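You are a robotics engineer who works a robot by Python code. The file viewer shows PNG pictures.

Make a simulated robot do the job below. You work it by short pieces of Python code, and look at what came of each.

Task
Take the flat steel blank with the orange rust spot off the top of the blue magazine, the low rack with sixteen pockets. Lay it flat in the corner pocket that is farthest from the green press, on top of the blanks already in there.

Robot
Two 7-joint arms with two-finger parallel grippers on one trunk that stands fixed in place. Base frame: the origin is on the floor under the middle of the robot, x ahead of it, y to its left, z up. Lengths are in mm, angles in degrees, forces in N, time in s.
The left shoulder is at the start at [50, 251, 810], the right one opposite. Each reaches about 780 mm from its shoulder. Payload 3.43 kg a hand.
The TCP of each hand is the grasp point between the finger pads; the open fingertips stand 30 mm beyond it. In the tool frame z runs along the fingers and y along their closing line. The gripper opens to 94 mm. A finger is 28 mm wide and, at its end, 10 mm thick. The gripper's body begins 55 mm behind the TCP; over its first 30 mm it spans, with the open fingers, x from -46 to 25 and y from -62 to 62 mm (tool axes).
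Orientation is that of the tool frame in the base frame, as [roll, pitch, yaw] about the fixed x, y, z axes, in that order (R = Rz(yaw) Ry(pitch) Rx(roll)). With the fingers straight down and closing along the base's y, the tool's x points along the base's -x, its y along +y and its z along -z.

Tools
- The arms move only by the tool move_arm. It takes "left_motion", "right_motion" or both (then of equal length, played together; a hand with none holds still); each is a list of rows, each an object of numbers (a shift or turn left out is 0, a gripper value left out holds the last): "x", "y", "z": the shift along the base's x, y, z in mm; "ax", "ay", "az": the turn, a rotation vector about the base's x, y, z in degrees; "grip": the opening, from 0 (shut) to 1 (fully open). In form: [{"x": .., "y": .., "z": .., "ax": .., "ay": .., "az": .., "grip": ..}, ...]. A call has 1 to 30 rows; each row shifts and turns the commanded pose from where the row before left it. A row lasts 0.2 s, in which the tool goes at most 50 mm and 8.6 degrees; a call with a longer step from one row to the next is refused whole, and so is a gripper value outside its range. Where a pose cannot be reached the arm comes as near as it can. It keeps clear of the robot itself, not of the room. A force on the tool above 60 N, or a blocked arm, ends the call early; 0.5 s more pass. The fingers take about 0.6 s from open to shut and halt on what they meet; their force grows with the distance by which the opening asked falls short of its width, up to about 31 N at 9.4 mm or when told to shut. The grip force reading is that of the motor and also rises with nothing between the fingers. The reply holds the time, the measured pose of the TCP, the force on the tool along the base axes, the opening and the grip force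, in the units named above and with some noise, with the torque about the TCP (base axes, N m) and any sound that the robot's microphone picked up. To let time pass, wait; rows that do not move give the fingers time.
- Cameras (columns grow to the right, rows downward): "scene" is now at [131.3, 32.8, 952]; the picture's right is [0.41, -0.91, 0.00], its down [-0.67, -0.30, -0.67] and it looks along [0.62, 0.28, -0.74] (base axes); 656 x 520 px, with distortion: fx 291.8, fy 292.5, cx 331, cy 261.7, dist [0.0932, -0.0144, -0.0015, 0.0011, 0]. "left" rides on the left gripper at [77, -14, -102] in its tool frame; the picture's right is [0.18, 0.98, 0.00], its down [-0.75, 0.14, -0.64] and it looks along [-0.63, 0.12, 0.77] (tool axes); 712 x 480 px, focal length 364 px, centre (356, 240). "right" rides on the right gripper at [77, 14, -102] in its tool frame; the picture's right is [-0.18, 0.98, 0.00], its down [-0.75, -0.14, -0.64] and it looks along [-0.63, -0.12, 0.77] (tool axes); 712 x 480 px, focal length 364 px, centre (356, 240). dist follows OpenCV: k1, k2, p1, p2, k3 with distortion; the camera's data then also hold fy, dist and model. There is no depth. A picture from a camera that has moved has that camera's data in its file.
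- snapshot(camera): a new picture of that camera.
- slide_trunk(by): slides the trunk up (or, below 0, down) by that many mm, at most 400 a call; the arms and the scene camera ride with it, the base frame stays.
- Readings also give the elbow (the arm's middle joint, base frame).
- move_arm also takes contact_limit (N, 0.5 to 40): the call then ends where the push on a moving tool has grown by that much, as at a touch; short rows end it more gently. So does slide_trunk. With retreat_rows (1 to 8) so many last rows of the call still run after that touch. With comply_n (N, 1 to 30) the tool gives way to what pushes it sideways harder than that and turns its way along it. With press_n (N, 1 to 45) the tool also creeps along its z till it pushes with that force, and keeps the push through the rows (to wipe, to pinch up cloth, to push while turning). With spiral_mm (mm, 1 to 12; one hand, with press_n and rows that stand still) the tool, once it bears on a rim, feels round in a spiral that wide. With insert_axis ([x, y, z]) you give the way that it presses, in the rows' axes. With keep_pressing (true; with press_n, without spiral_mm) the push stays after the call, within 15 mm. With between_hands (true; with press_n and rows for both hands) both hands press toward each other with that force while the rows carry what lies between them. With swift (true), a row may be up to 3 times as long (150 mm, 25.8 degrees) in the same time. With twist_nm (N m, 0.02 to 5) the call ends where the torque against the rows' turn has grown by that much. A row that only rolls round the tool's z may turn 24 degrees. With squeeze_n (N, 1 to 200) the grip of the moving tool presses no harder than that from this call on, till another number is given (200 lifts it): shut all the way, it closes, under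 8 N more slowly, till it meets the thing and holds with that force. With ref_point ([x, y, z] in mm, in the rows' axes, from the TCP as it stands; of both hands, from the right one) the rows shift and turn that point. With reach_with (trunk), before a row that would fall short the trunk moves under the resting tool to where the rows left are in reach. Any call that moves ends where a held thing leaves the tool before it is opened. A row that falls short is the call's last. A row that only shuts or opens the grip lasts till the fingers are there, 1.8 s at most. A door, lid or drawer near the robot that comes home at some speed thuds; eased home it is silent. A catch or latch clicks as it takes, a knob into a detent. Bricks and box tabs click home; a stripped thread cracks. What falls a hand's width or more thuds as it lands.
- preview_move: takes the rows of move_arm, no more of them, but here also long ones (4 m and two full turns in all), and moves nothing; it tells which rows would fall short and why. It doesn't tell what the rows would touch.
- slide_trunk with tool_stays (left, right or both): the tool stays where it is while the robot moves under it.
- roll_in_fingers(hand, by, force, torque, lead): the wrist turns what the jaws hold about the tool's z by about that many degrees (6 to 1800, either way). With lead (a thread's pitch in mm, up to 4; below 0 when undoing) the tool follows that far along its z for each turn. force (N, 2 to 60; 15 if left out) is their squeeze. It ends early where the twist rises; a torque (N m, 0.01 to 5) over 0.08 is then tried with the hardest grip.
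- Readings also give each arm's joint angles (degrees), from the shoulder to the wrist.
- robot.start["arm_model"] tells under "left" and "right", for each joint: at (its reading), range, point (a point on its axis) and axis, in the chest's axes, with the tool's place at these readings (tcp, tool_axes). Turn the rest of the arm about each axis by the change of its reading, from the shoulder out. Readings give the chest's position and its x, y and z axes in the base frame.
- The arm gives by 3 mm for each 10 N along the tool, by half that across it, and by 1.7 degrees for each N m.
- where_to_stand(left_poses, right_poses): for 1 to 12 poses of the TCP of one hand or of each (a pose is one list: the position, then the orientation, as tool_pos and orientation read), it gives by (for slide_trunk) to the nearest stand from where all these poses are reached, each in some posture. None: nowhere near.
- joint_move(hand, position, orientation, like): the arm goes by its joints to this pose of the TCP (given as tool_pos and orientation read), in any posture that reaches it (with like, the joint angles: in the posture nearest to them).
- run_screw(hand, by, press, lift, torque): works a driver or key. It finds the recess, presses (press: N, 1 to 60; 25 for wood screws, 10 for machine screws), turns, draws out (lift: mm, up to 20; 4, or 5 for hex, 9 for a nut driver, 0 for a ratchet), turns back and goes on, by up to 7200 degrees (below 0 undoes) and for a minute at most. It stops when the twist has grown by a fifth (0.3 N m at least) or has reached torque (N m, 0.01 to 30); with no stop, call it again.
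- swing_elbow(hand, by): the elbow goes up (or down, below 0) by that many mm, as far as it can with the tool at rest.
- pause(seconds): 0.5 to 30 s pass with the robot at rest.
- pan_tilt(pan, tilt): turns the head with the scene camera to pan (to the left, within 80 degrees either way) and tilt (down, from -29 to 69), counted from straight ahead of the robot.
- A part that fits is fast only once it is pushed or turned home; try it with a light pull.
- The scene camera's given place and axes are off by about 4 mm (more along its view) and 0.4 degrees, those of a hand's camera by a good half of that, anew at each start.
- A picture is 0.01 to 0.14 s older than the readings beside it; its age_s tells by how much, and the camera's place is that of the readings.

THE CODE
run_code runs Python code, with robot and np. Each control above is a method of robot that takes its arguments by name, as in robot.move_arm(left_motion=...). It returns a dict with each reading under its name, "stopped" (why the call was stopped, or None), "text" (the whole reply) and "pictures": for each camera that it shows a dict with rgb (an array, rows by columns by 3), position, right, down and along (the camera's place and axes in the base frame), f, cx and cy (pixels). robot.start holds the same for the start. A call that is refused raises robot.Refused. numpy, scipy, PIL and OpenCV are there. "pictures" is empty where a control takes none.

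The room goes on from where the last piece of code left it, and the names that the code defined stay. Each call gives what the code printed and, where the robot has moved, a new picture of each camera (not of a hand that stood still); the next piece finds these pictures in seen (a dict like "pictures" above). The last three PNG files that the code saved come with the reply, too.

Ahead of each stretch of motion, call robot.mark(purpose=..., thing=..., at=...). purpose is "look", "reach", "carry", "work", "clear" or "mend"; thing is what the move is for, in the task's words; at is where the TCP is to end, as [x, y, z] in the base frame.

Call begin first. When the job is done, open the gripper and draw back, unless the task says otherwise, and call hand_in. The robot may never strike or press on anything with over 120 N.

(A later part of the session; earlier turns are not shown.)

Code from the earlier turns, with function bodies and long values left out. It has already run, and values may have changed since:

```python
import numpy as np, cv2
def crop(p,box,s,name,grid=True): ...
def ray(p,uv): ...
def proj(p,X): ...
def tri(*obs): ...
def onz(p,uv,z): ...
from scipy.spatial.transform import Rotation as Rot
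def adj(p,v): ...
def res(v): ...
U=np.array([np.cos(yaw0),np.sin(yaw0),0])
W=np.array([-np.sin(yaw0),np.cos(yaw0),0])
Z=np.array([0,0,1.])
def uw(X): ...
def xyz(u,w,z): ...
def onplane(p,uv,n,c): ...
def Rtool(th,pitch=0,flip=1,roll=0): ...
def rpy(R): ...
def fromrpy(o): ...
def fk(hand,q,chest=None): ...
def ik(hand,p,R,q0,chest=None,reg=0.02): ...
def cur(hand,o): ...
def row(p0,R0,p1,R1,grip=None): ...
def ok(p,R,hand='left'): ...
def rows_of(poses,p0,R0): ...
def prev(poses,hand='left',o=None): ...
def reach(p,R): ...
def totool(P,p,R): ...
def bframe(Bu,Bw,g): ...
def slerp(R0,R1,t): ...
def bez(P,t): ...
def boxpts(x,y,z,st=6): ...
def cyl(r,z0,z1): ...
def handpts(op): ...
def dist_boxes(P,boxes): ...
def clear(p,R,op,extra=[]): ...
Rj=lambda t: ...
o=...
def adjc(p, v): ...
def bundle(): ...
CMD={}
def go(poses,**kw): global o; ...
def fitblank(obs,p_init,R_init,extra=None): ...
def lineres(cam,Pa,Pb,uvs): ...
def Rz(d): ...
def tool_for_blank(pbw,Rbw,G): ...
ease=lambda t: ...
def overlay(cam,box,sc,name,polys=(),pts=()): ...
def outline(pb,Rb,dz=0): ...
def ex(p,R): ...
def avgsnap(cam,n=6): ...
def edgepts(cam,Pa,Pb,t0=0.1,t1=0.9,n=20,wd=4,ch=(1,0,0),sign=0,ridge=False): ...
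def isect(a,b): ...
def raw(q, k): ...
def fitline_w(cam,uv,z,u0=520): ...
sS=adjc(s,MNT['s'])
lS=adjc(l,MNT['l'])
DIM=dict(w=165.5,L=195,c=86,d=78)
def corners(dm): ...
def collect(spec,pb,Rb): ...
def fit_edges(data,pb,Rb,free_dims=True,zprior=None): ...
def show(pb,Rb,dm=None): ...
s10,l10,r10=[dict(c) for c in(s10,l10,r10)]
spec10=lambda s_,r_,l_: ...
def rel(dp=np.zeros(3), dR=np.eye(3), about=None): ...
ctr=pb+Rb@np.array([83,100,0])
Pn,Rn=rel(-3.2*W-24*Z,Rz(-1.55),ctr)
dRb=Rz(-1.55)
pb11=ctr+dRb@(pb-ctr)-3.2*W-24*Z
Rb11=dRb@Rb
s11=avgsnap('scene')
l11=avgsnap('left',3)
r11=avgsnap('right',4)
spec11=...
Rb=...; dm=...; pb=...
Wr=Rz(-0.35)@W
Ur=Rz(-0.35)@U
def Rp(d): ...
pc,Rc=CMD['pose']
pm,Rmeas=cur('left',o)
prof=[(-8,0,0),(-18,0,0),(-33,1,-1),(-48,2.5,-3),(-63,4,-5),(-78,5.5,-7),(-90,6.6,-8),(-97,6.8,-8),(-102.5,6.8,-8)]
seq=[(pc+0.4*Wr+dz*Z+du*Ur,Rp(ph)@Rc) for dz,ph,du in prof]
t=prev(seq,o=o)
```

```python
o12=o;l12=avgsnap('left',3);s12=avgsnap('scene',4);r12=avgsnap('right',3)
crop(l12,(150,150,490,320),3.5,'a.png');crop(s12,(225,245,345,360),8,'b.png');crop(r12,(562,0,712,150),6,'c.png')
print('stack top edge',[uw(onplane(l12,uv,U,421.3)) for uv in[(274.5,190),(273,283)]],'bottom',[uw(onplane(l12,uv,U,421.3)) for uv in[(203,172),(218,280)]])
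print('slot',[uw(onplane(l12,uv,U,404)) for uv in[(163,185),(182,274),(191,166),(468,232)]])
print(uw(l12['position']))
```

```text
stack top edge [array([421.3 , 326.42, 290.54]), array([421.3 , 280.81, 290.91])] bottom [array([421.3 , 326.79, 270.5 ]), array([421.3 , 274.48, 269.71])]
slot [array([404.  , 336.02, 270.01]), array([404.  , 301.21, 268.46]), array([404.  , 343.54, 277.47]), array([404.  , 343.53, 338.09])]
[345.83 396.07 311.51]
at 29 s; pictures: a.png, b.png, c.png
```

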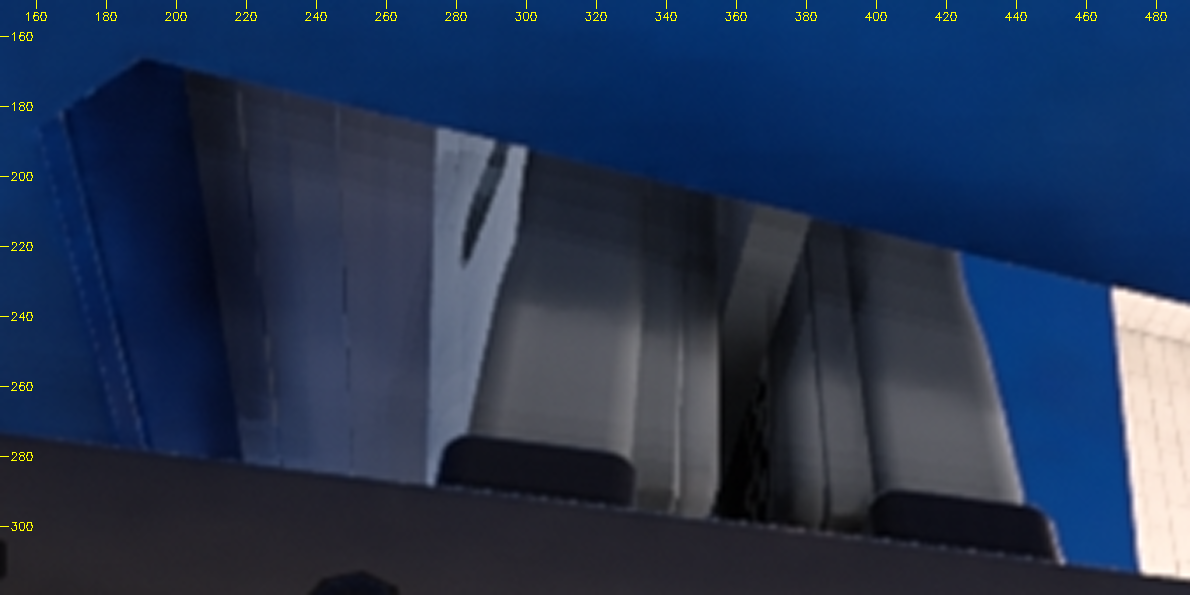

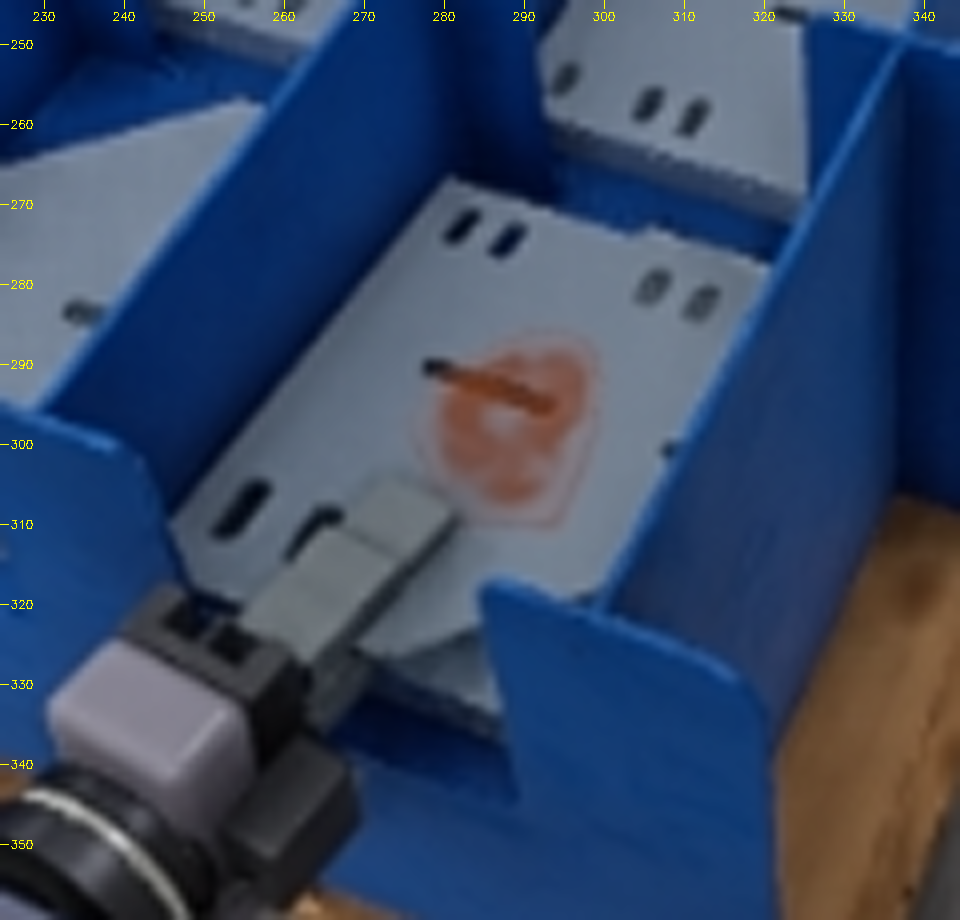

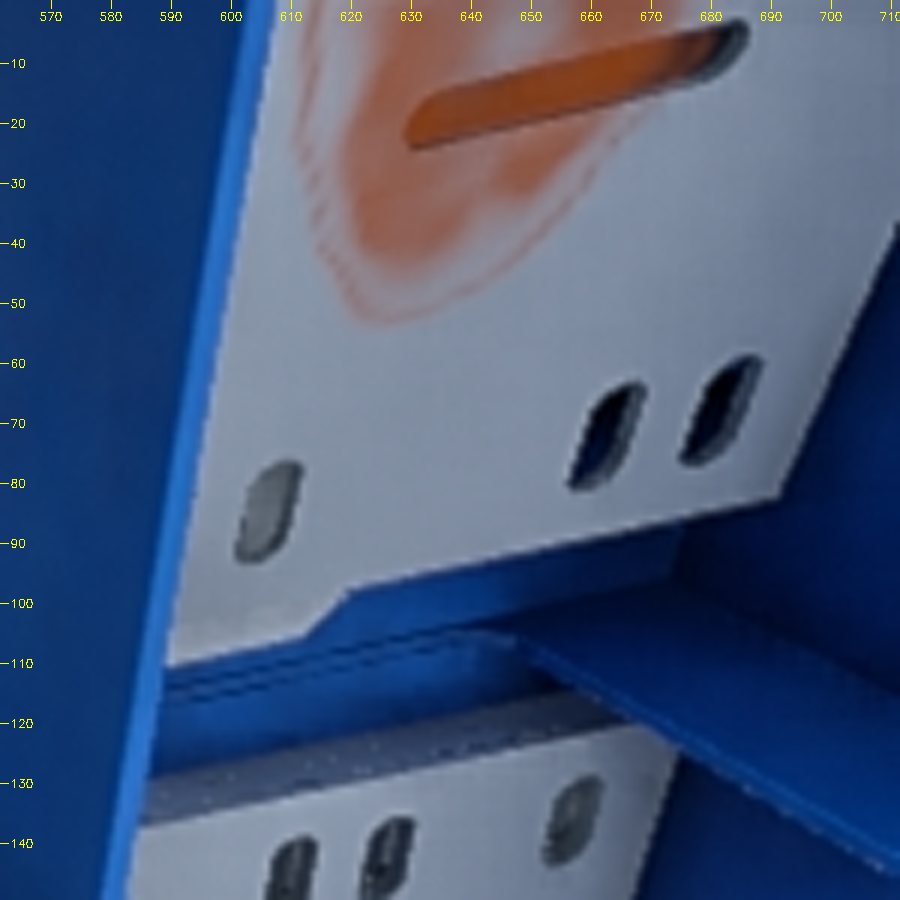

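```python
pc,Rc=CMD['pose'];pm,Rmeas=cur('left',o)
robot.mark(purpose='clear',thing='flat steel blank with the orange rust spot',at=[float(a) for a in xyz(350,312,300)])
go([(pc+1.0*Z,Rc),(pc+1.0*Z,Rc,0.16)])
print(o['left_opening'])
prof=[(-8,1.0,0),(-16,1.0,-0.5),(-25,0.8,-1.2),(-34,-1.0,-2),(-43,-2.3,-2.8),(-51,-2.8,-3)]
seq=[(pc+du*Ur+dz*Z,Rp(ph)@Rc) for du,dz,ph in prof]
if o['left_opening']>12 and not o['stopped']:
    go(seq,contact_limit=15)
    l13=avgsnap('left',2);s13=avgsnap('scene',3)
    crop(l13,(200,60,480,310),4,'a.png');crop(s13,(225,245,345,360),8,'b.png')
```

```text
stopped None t 30.0 uw [435.6  308.84 317.  ] err [-0.33  0.26  0.2 ] [-0.04 -0.03 -0.01]
{'left_contact_force': [0.8, 0.5, -4.4], 'left_moment': [-0.06, 0.02, -0.05], 'left_opening': 16.2, 'left_grip_force': 2.6, 'left_joint angles': [27.9, 43.1, -102.7, 66.1, -76.5, -67.5, 68.6], 'chest position': [0.1, -0.2, 809.4]}
["left joints allow a turn about the tool's z of: [240.0, -100.0]"]
16.2
stopped None t 32.8 uw [385.61 307.01 313.2 ] err [ 0.81 -1.82  0.2 ] [-0.04  0.24  0.03]
{'left_contact_force': [1.1, 0.8, -4.0], 'left_moment': [-0.02, 0.08, -0.01], 'left_opening': 16.2, 'left_grip_force': 1.7, 'left_joint angles': [22.1, 43.5, -102.9, 67.7, -79.5, -75.9, 67.6], 'chest position': [0.0, -0.2, 809.3]}
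["left joints allow a turn about the tool's z of: [240.0, -100.0]"]
at 33 s; pictures: scene, left, a.png, b.png
```

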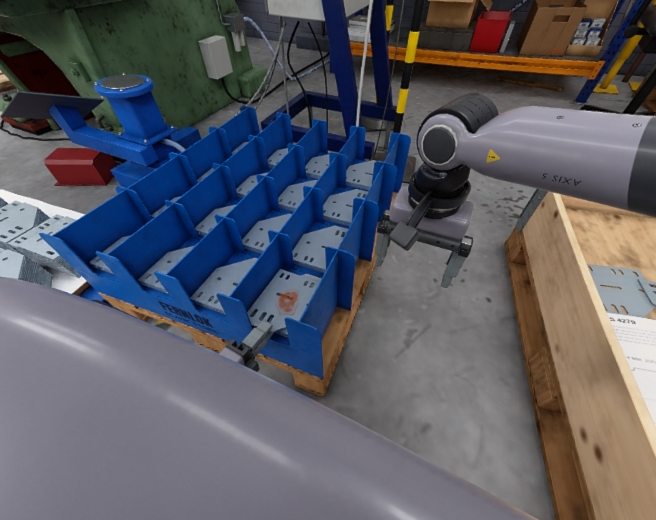

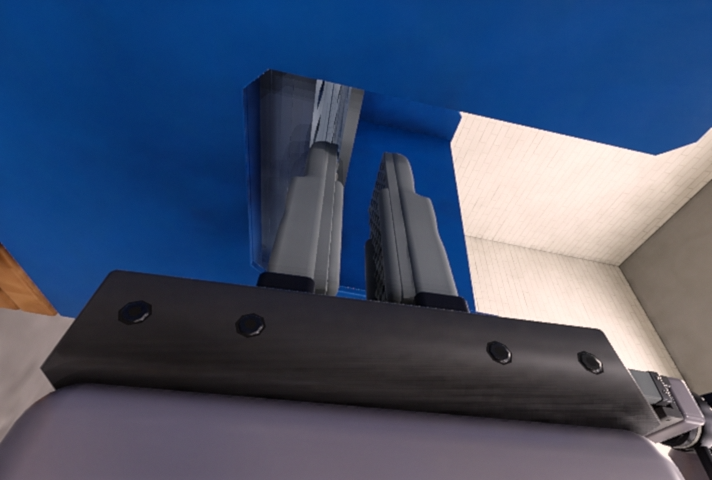

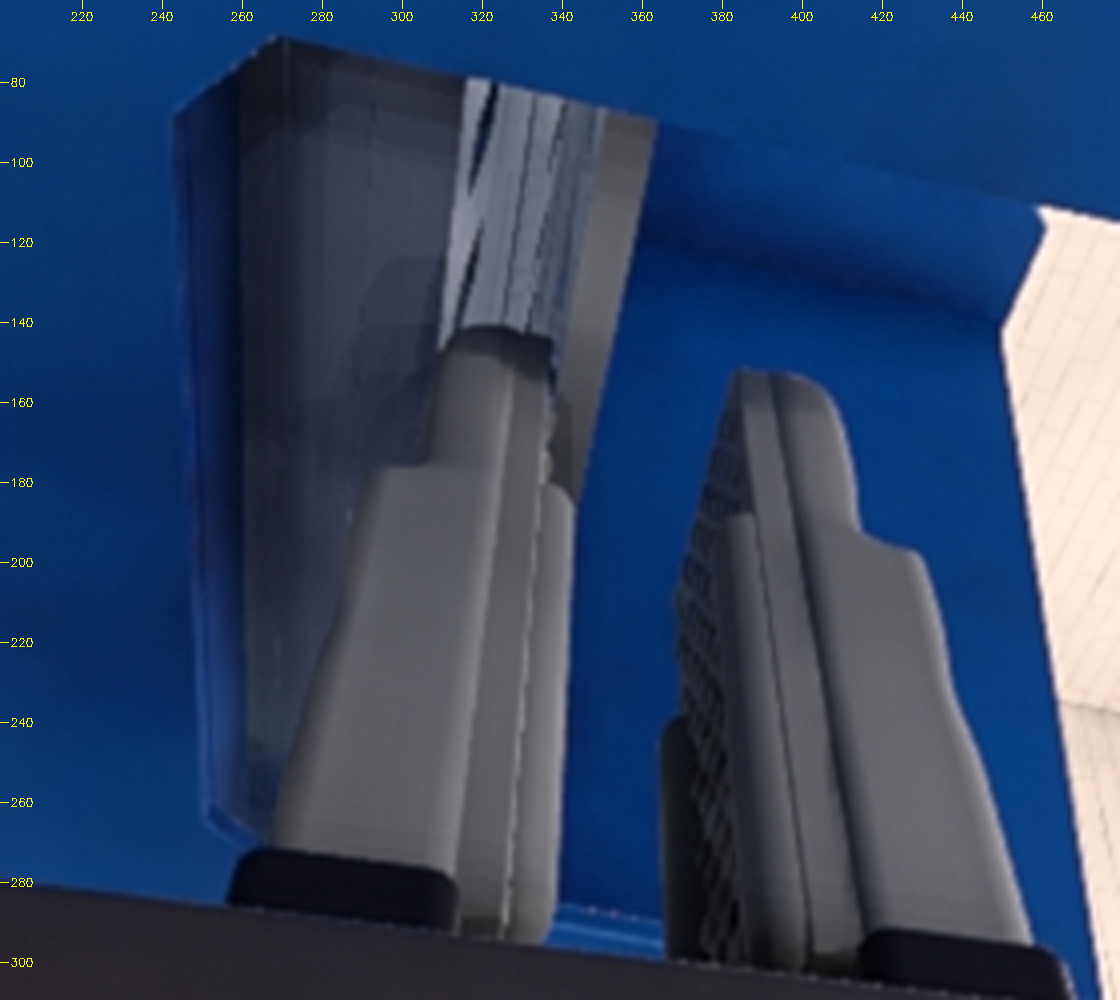

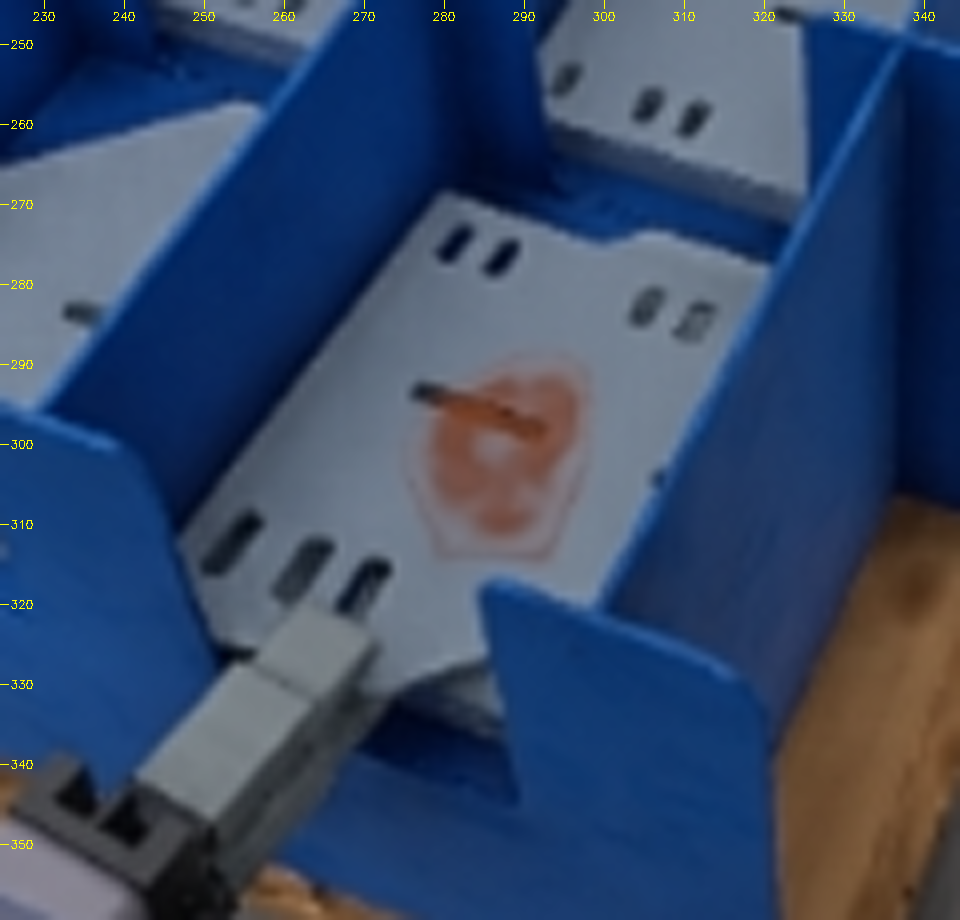

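```python
pc,Rc=CMD['pose']
robot.mark(purpose='carry',thing='flat steel blank with the orange rust spot',at=[float(a) for a in xyz(383.5,307,299)])
seq=[(pc+du*Ur+dz*Z,Rc) for du,dz in((-1.8,-1),(-2.2,-5),(-2.2,-9.5),(-2.2,-14.5),(-2.2,-14.5))]
go(seq,contact_limit=8)
l14=avgsnap('left',2);crop(l14,(240,60,480,310),4,'a.png')
```

```text
stopped None t 34.7 uw [385.19 308.34 295.8 ] err [ 2.5  -0.41 -2.7 ] [ 0.04 -0.06  0.03]
{'left_contact_force': [0.2, -0.5, -0.1], 'left_moment': [0.02, 0.0, 0.03], 'left_opening': 15.6, 'left_grip_force': 0.0, 'left_joint angles': [20.7, 40.1, -102.8, 61.3, -80.2, -76.4, 70.6], 'chest position': [-0.1, -0.3, 809.3]}
["left joints allow a turn about the tool's z of: [240.0, -100.0]"]
at 35 s; pictures: scene, left, a.png
```

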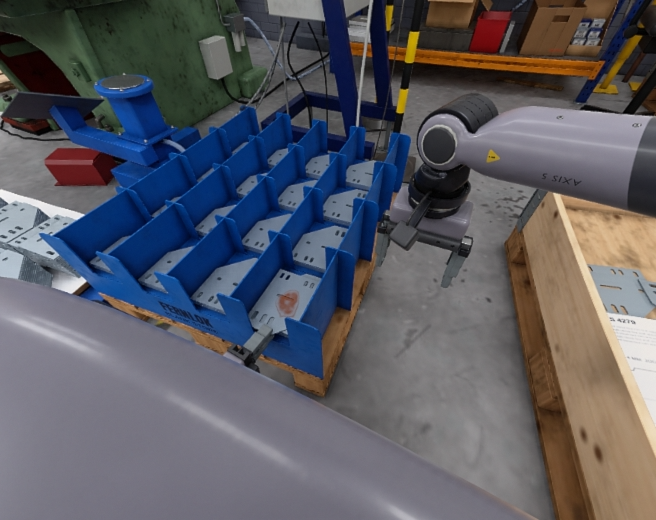

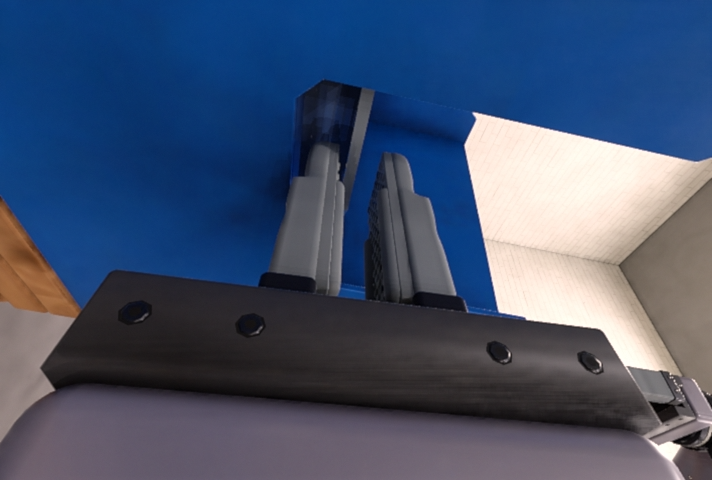

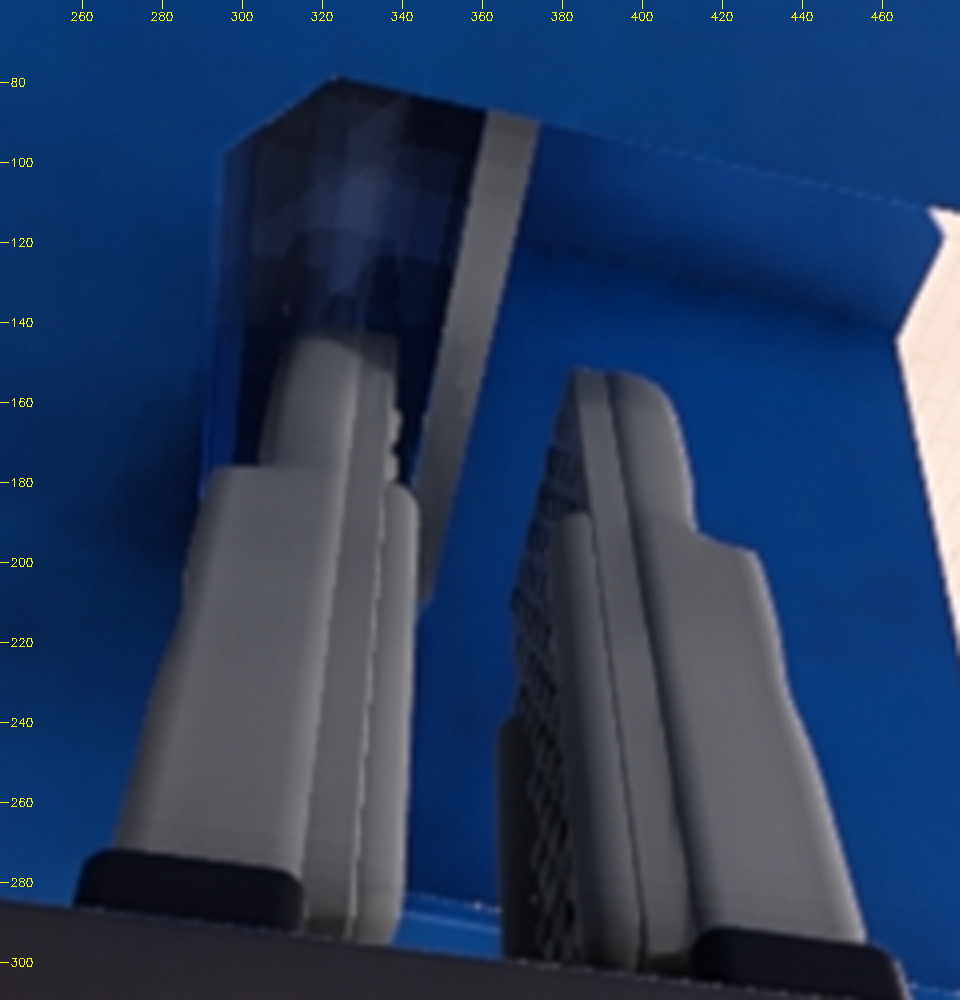

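```python
print('blank front edge',[uw(onplane(l14,uv,U,407.5)) for uv in[(361,87.5),(374.5,90),(344,178),(355,178)]])
pc,Rc=CMD['pose'];pm,_=cur('left',o)
prof=[(-10,0,0.5,0,0.16),(-23,2,1,-1,0.16),(-34,8,10,-3,0.2),(-42,17,35,-5,0.5),(-47,27,72,-7,0.8),(-50,36,112,-9,1),(-52,43,148,-10,1),(-53,47,170,-11,1)]
seq=[(pc+du*Ur+dw*Wr+dz*Z,Rz(ya)@Rc,g) for du,dw,dz,ya,g in prof]
print([min(clear(p-pc+pm,R,94*g).values()) for p,R,g in seq])
t=prev(seq,o=o);print(t)
if t.startswith('every'):
    robot.mark(purpose='clear',thing='flat steel blank with the orange rust spot',at=[float(a) for a in seq[-1][0]-pc+pm])
    go(seq+[seq[-1]])
    s15=avgsnap('scene',4);r15=avgsnap('right',3)
    crop(s15,(215,225,365,365),7,'a.png');crop(r15,(562,0,712,150),6,'b.png')
```

```text
blank front edge [array([407.5 , 341.69, 289.59]), array([407.5 , 341.84, 293.98]), array([407.5 , 304.61, 289.91]), array([407.5 , 305.69, 294.15])]
[8, 12, 24, 26, 27, 35, 36, 38]
every row is in reach
stopped None t 36.7 uw [329.36 358.03 466.6 ] err [-0.75  1.78 -1.9 ] [ 0.09 -0.19 -0.07]
{'left_contact_force': [-0.3, 0.0, 0.5], 'left_moment': [0.01, 0.0, 0.03], 'left_opening': 93.2, 'left_grip_force': 0.1, 'left_joint angles': [28.1, 78.9, -107.3, 106.0, -95.6, -71.2, 66.3], 'chest position': [-0.9, 0.3, 810.8]}
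["left joints allow a turn about the tool's z of: [230.0, -100.0]"]
at 37 s; pictures: scene, left, a.png, b.png
```

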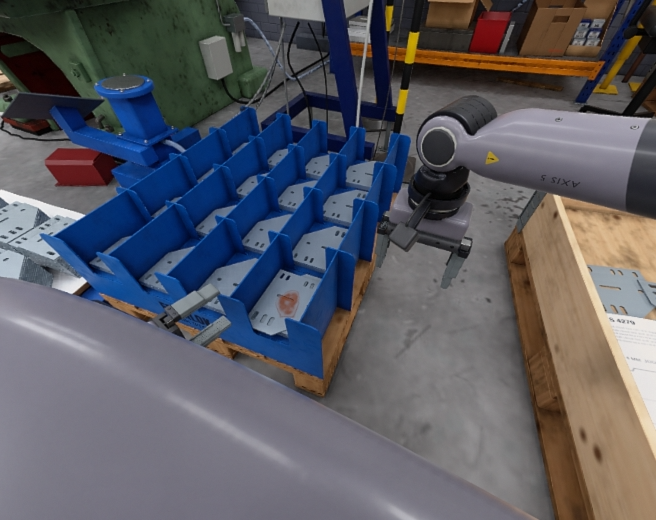

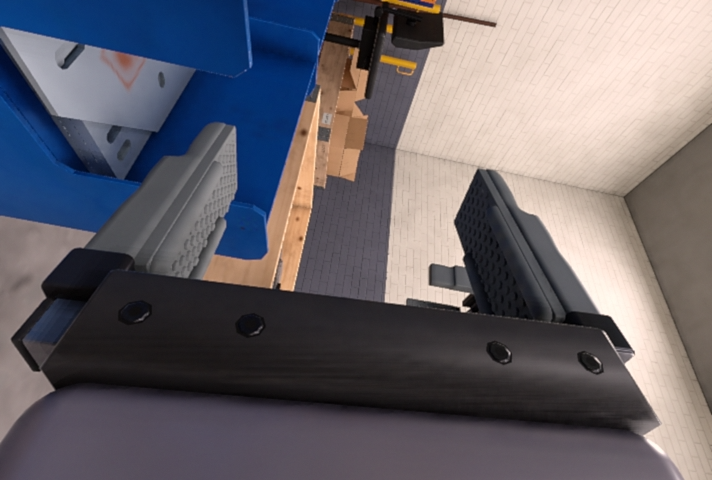

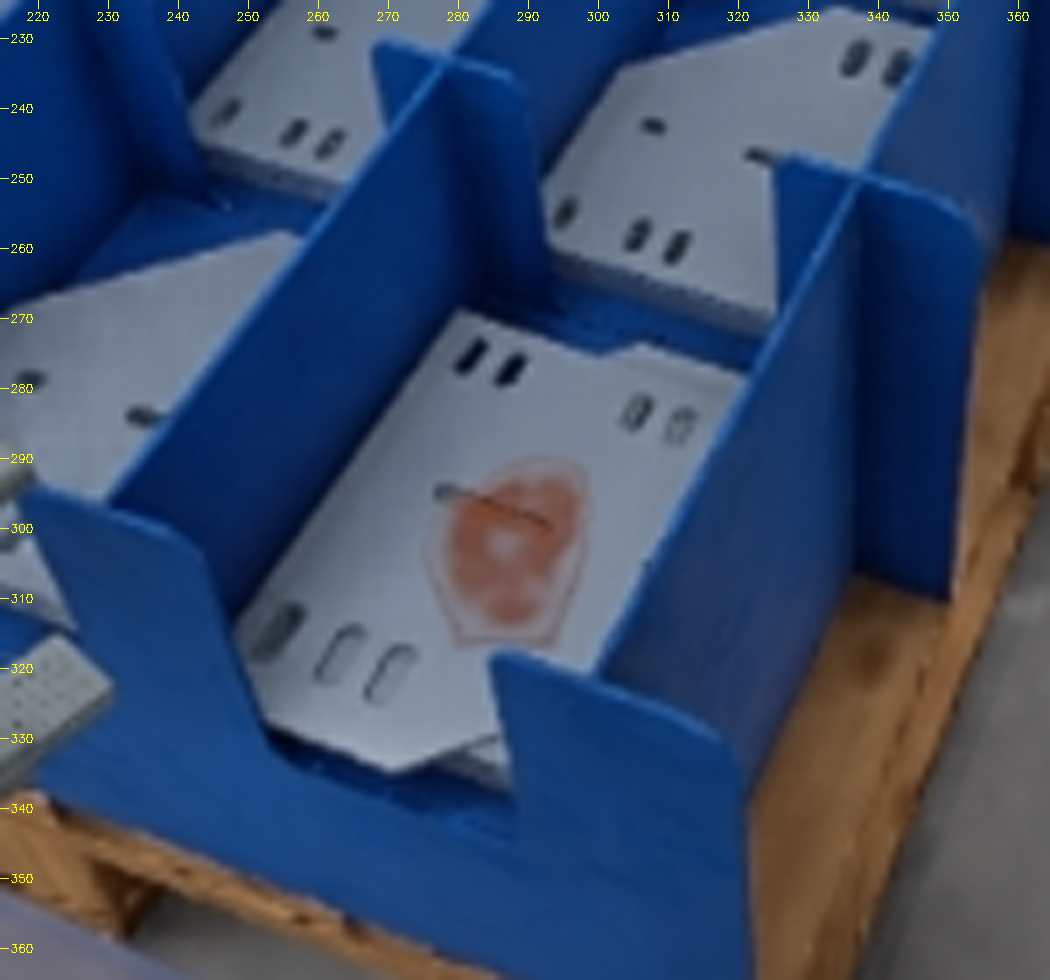

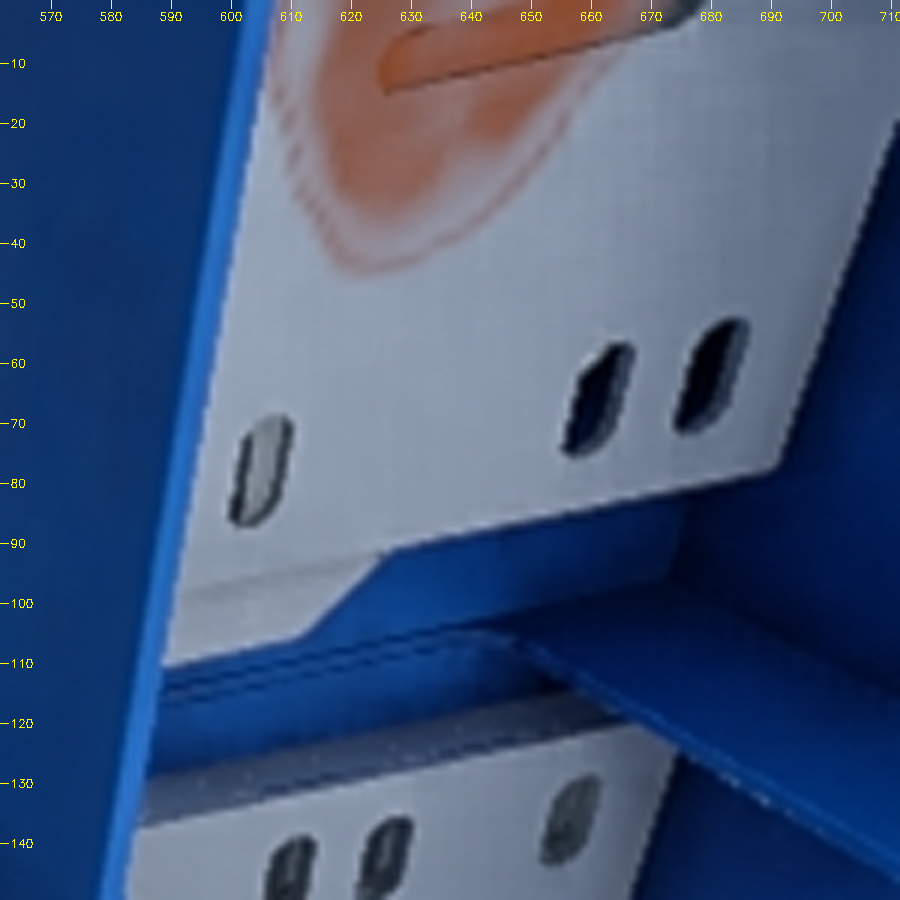

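Request:
hand_in()

```text
Handed in.
```

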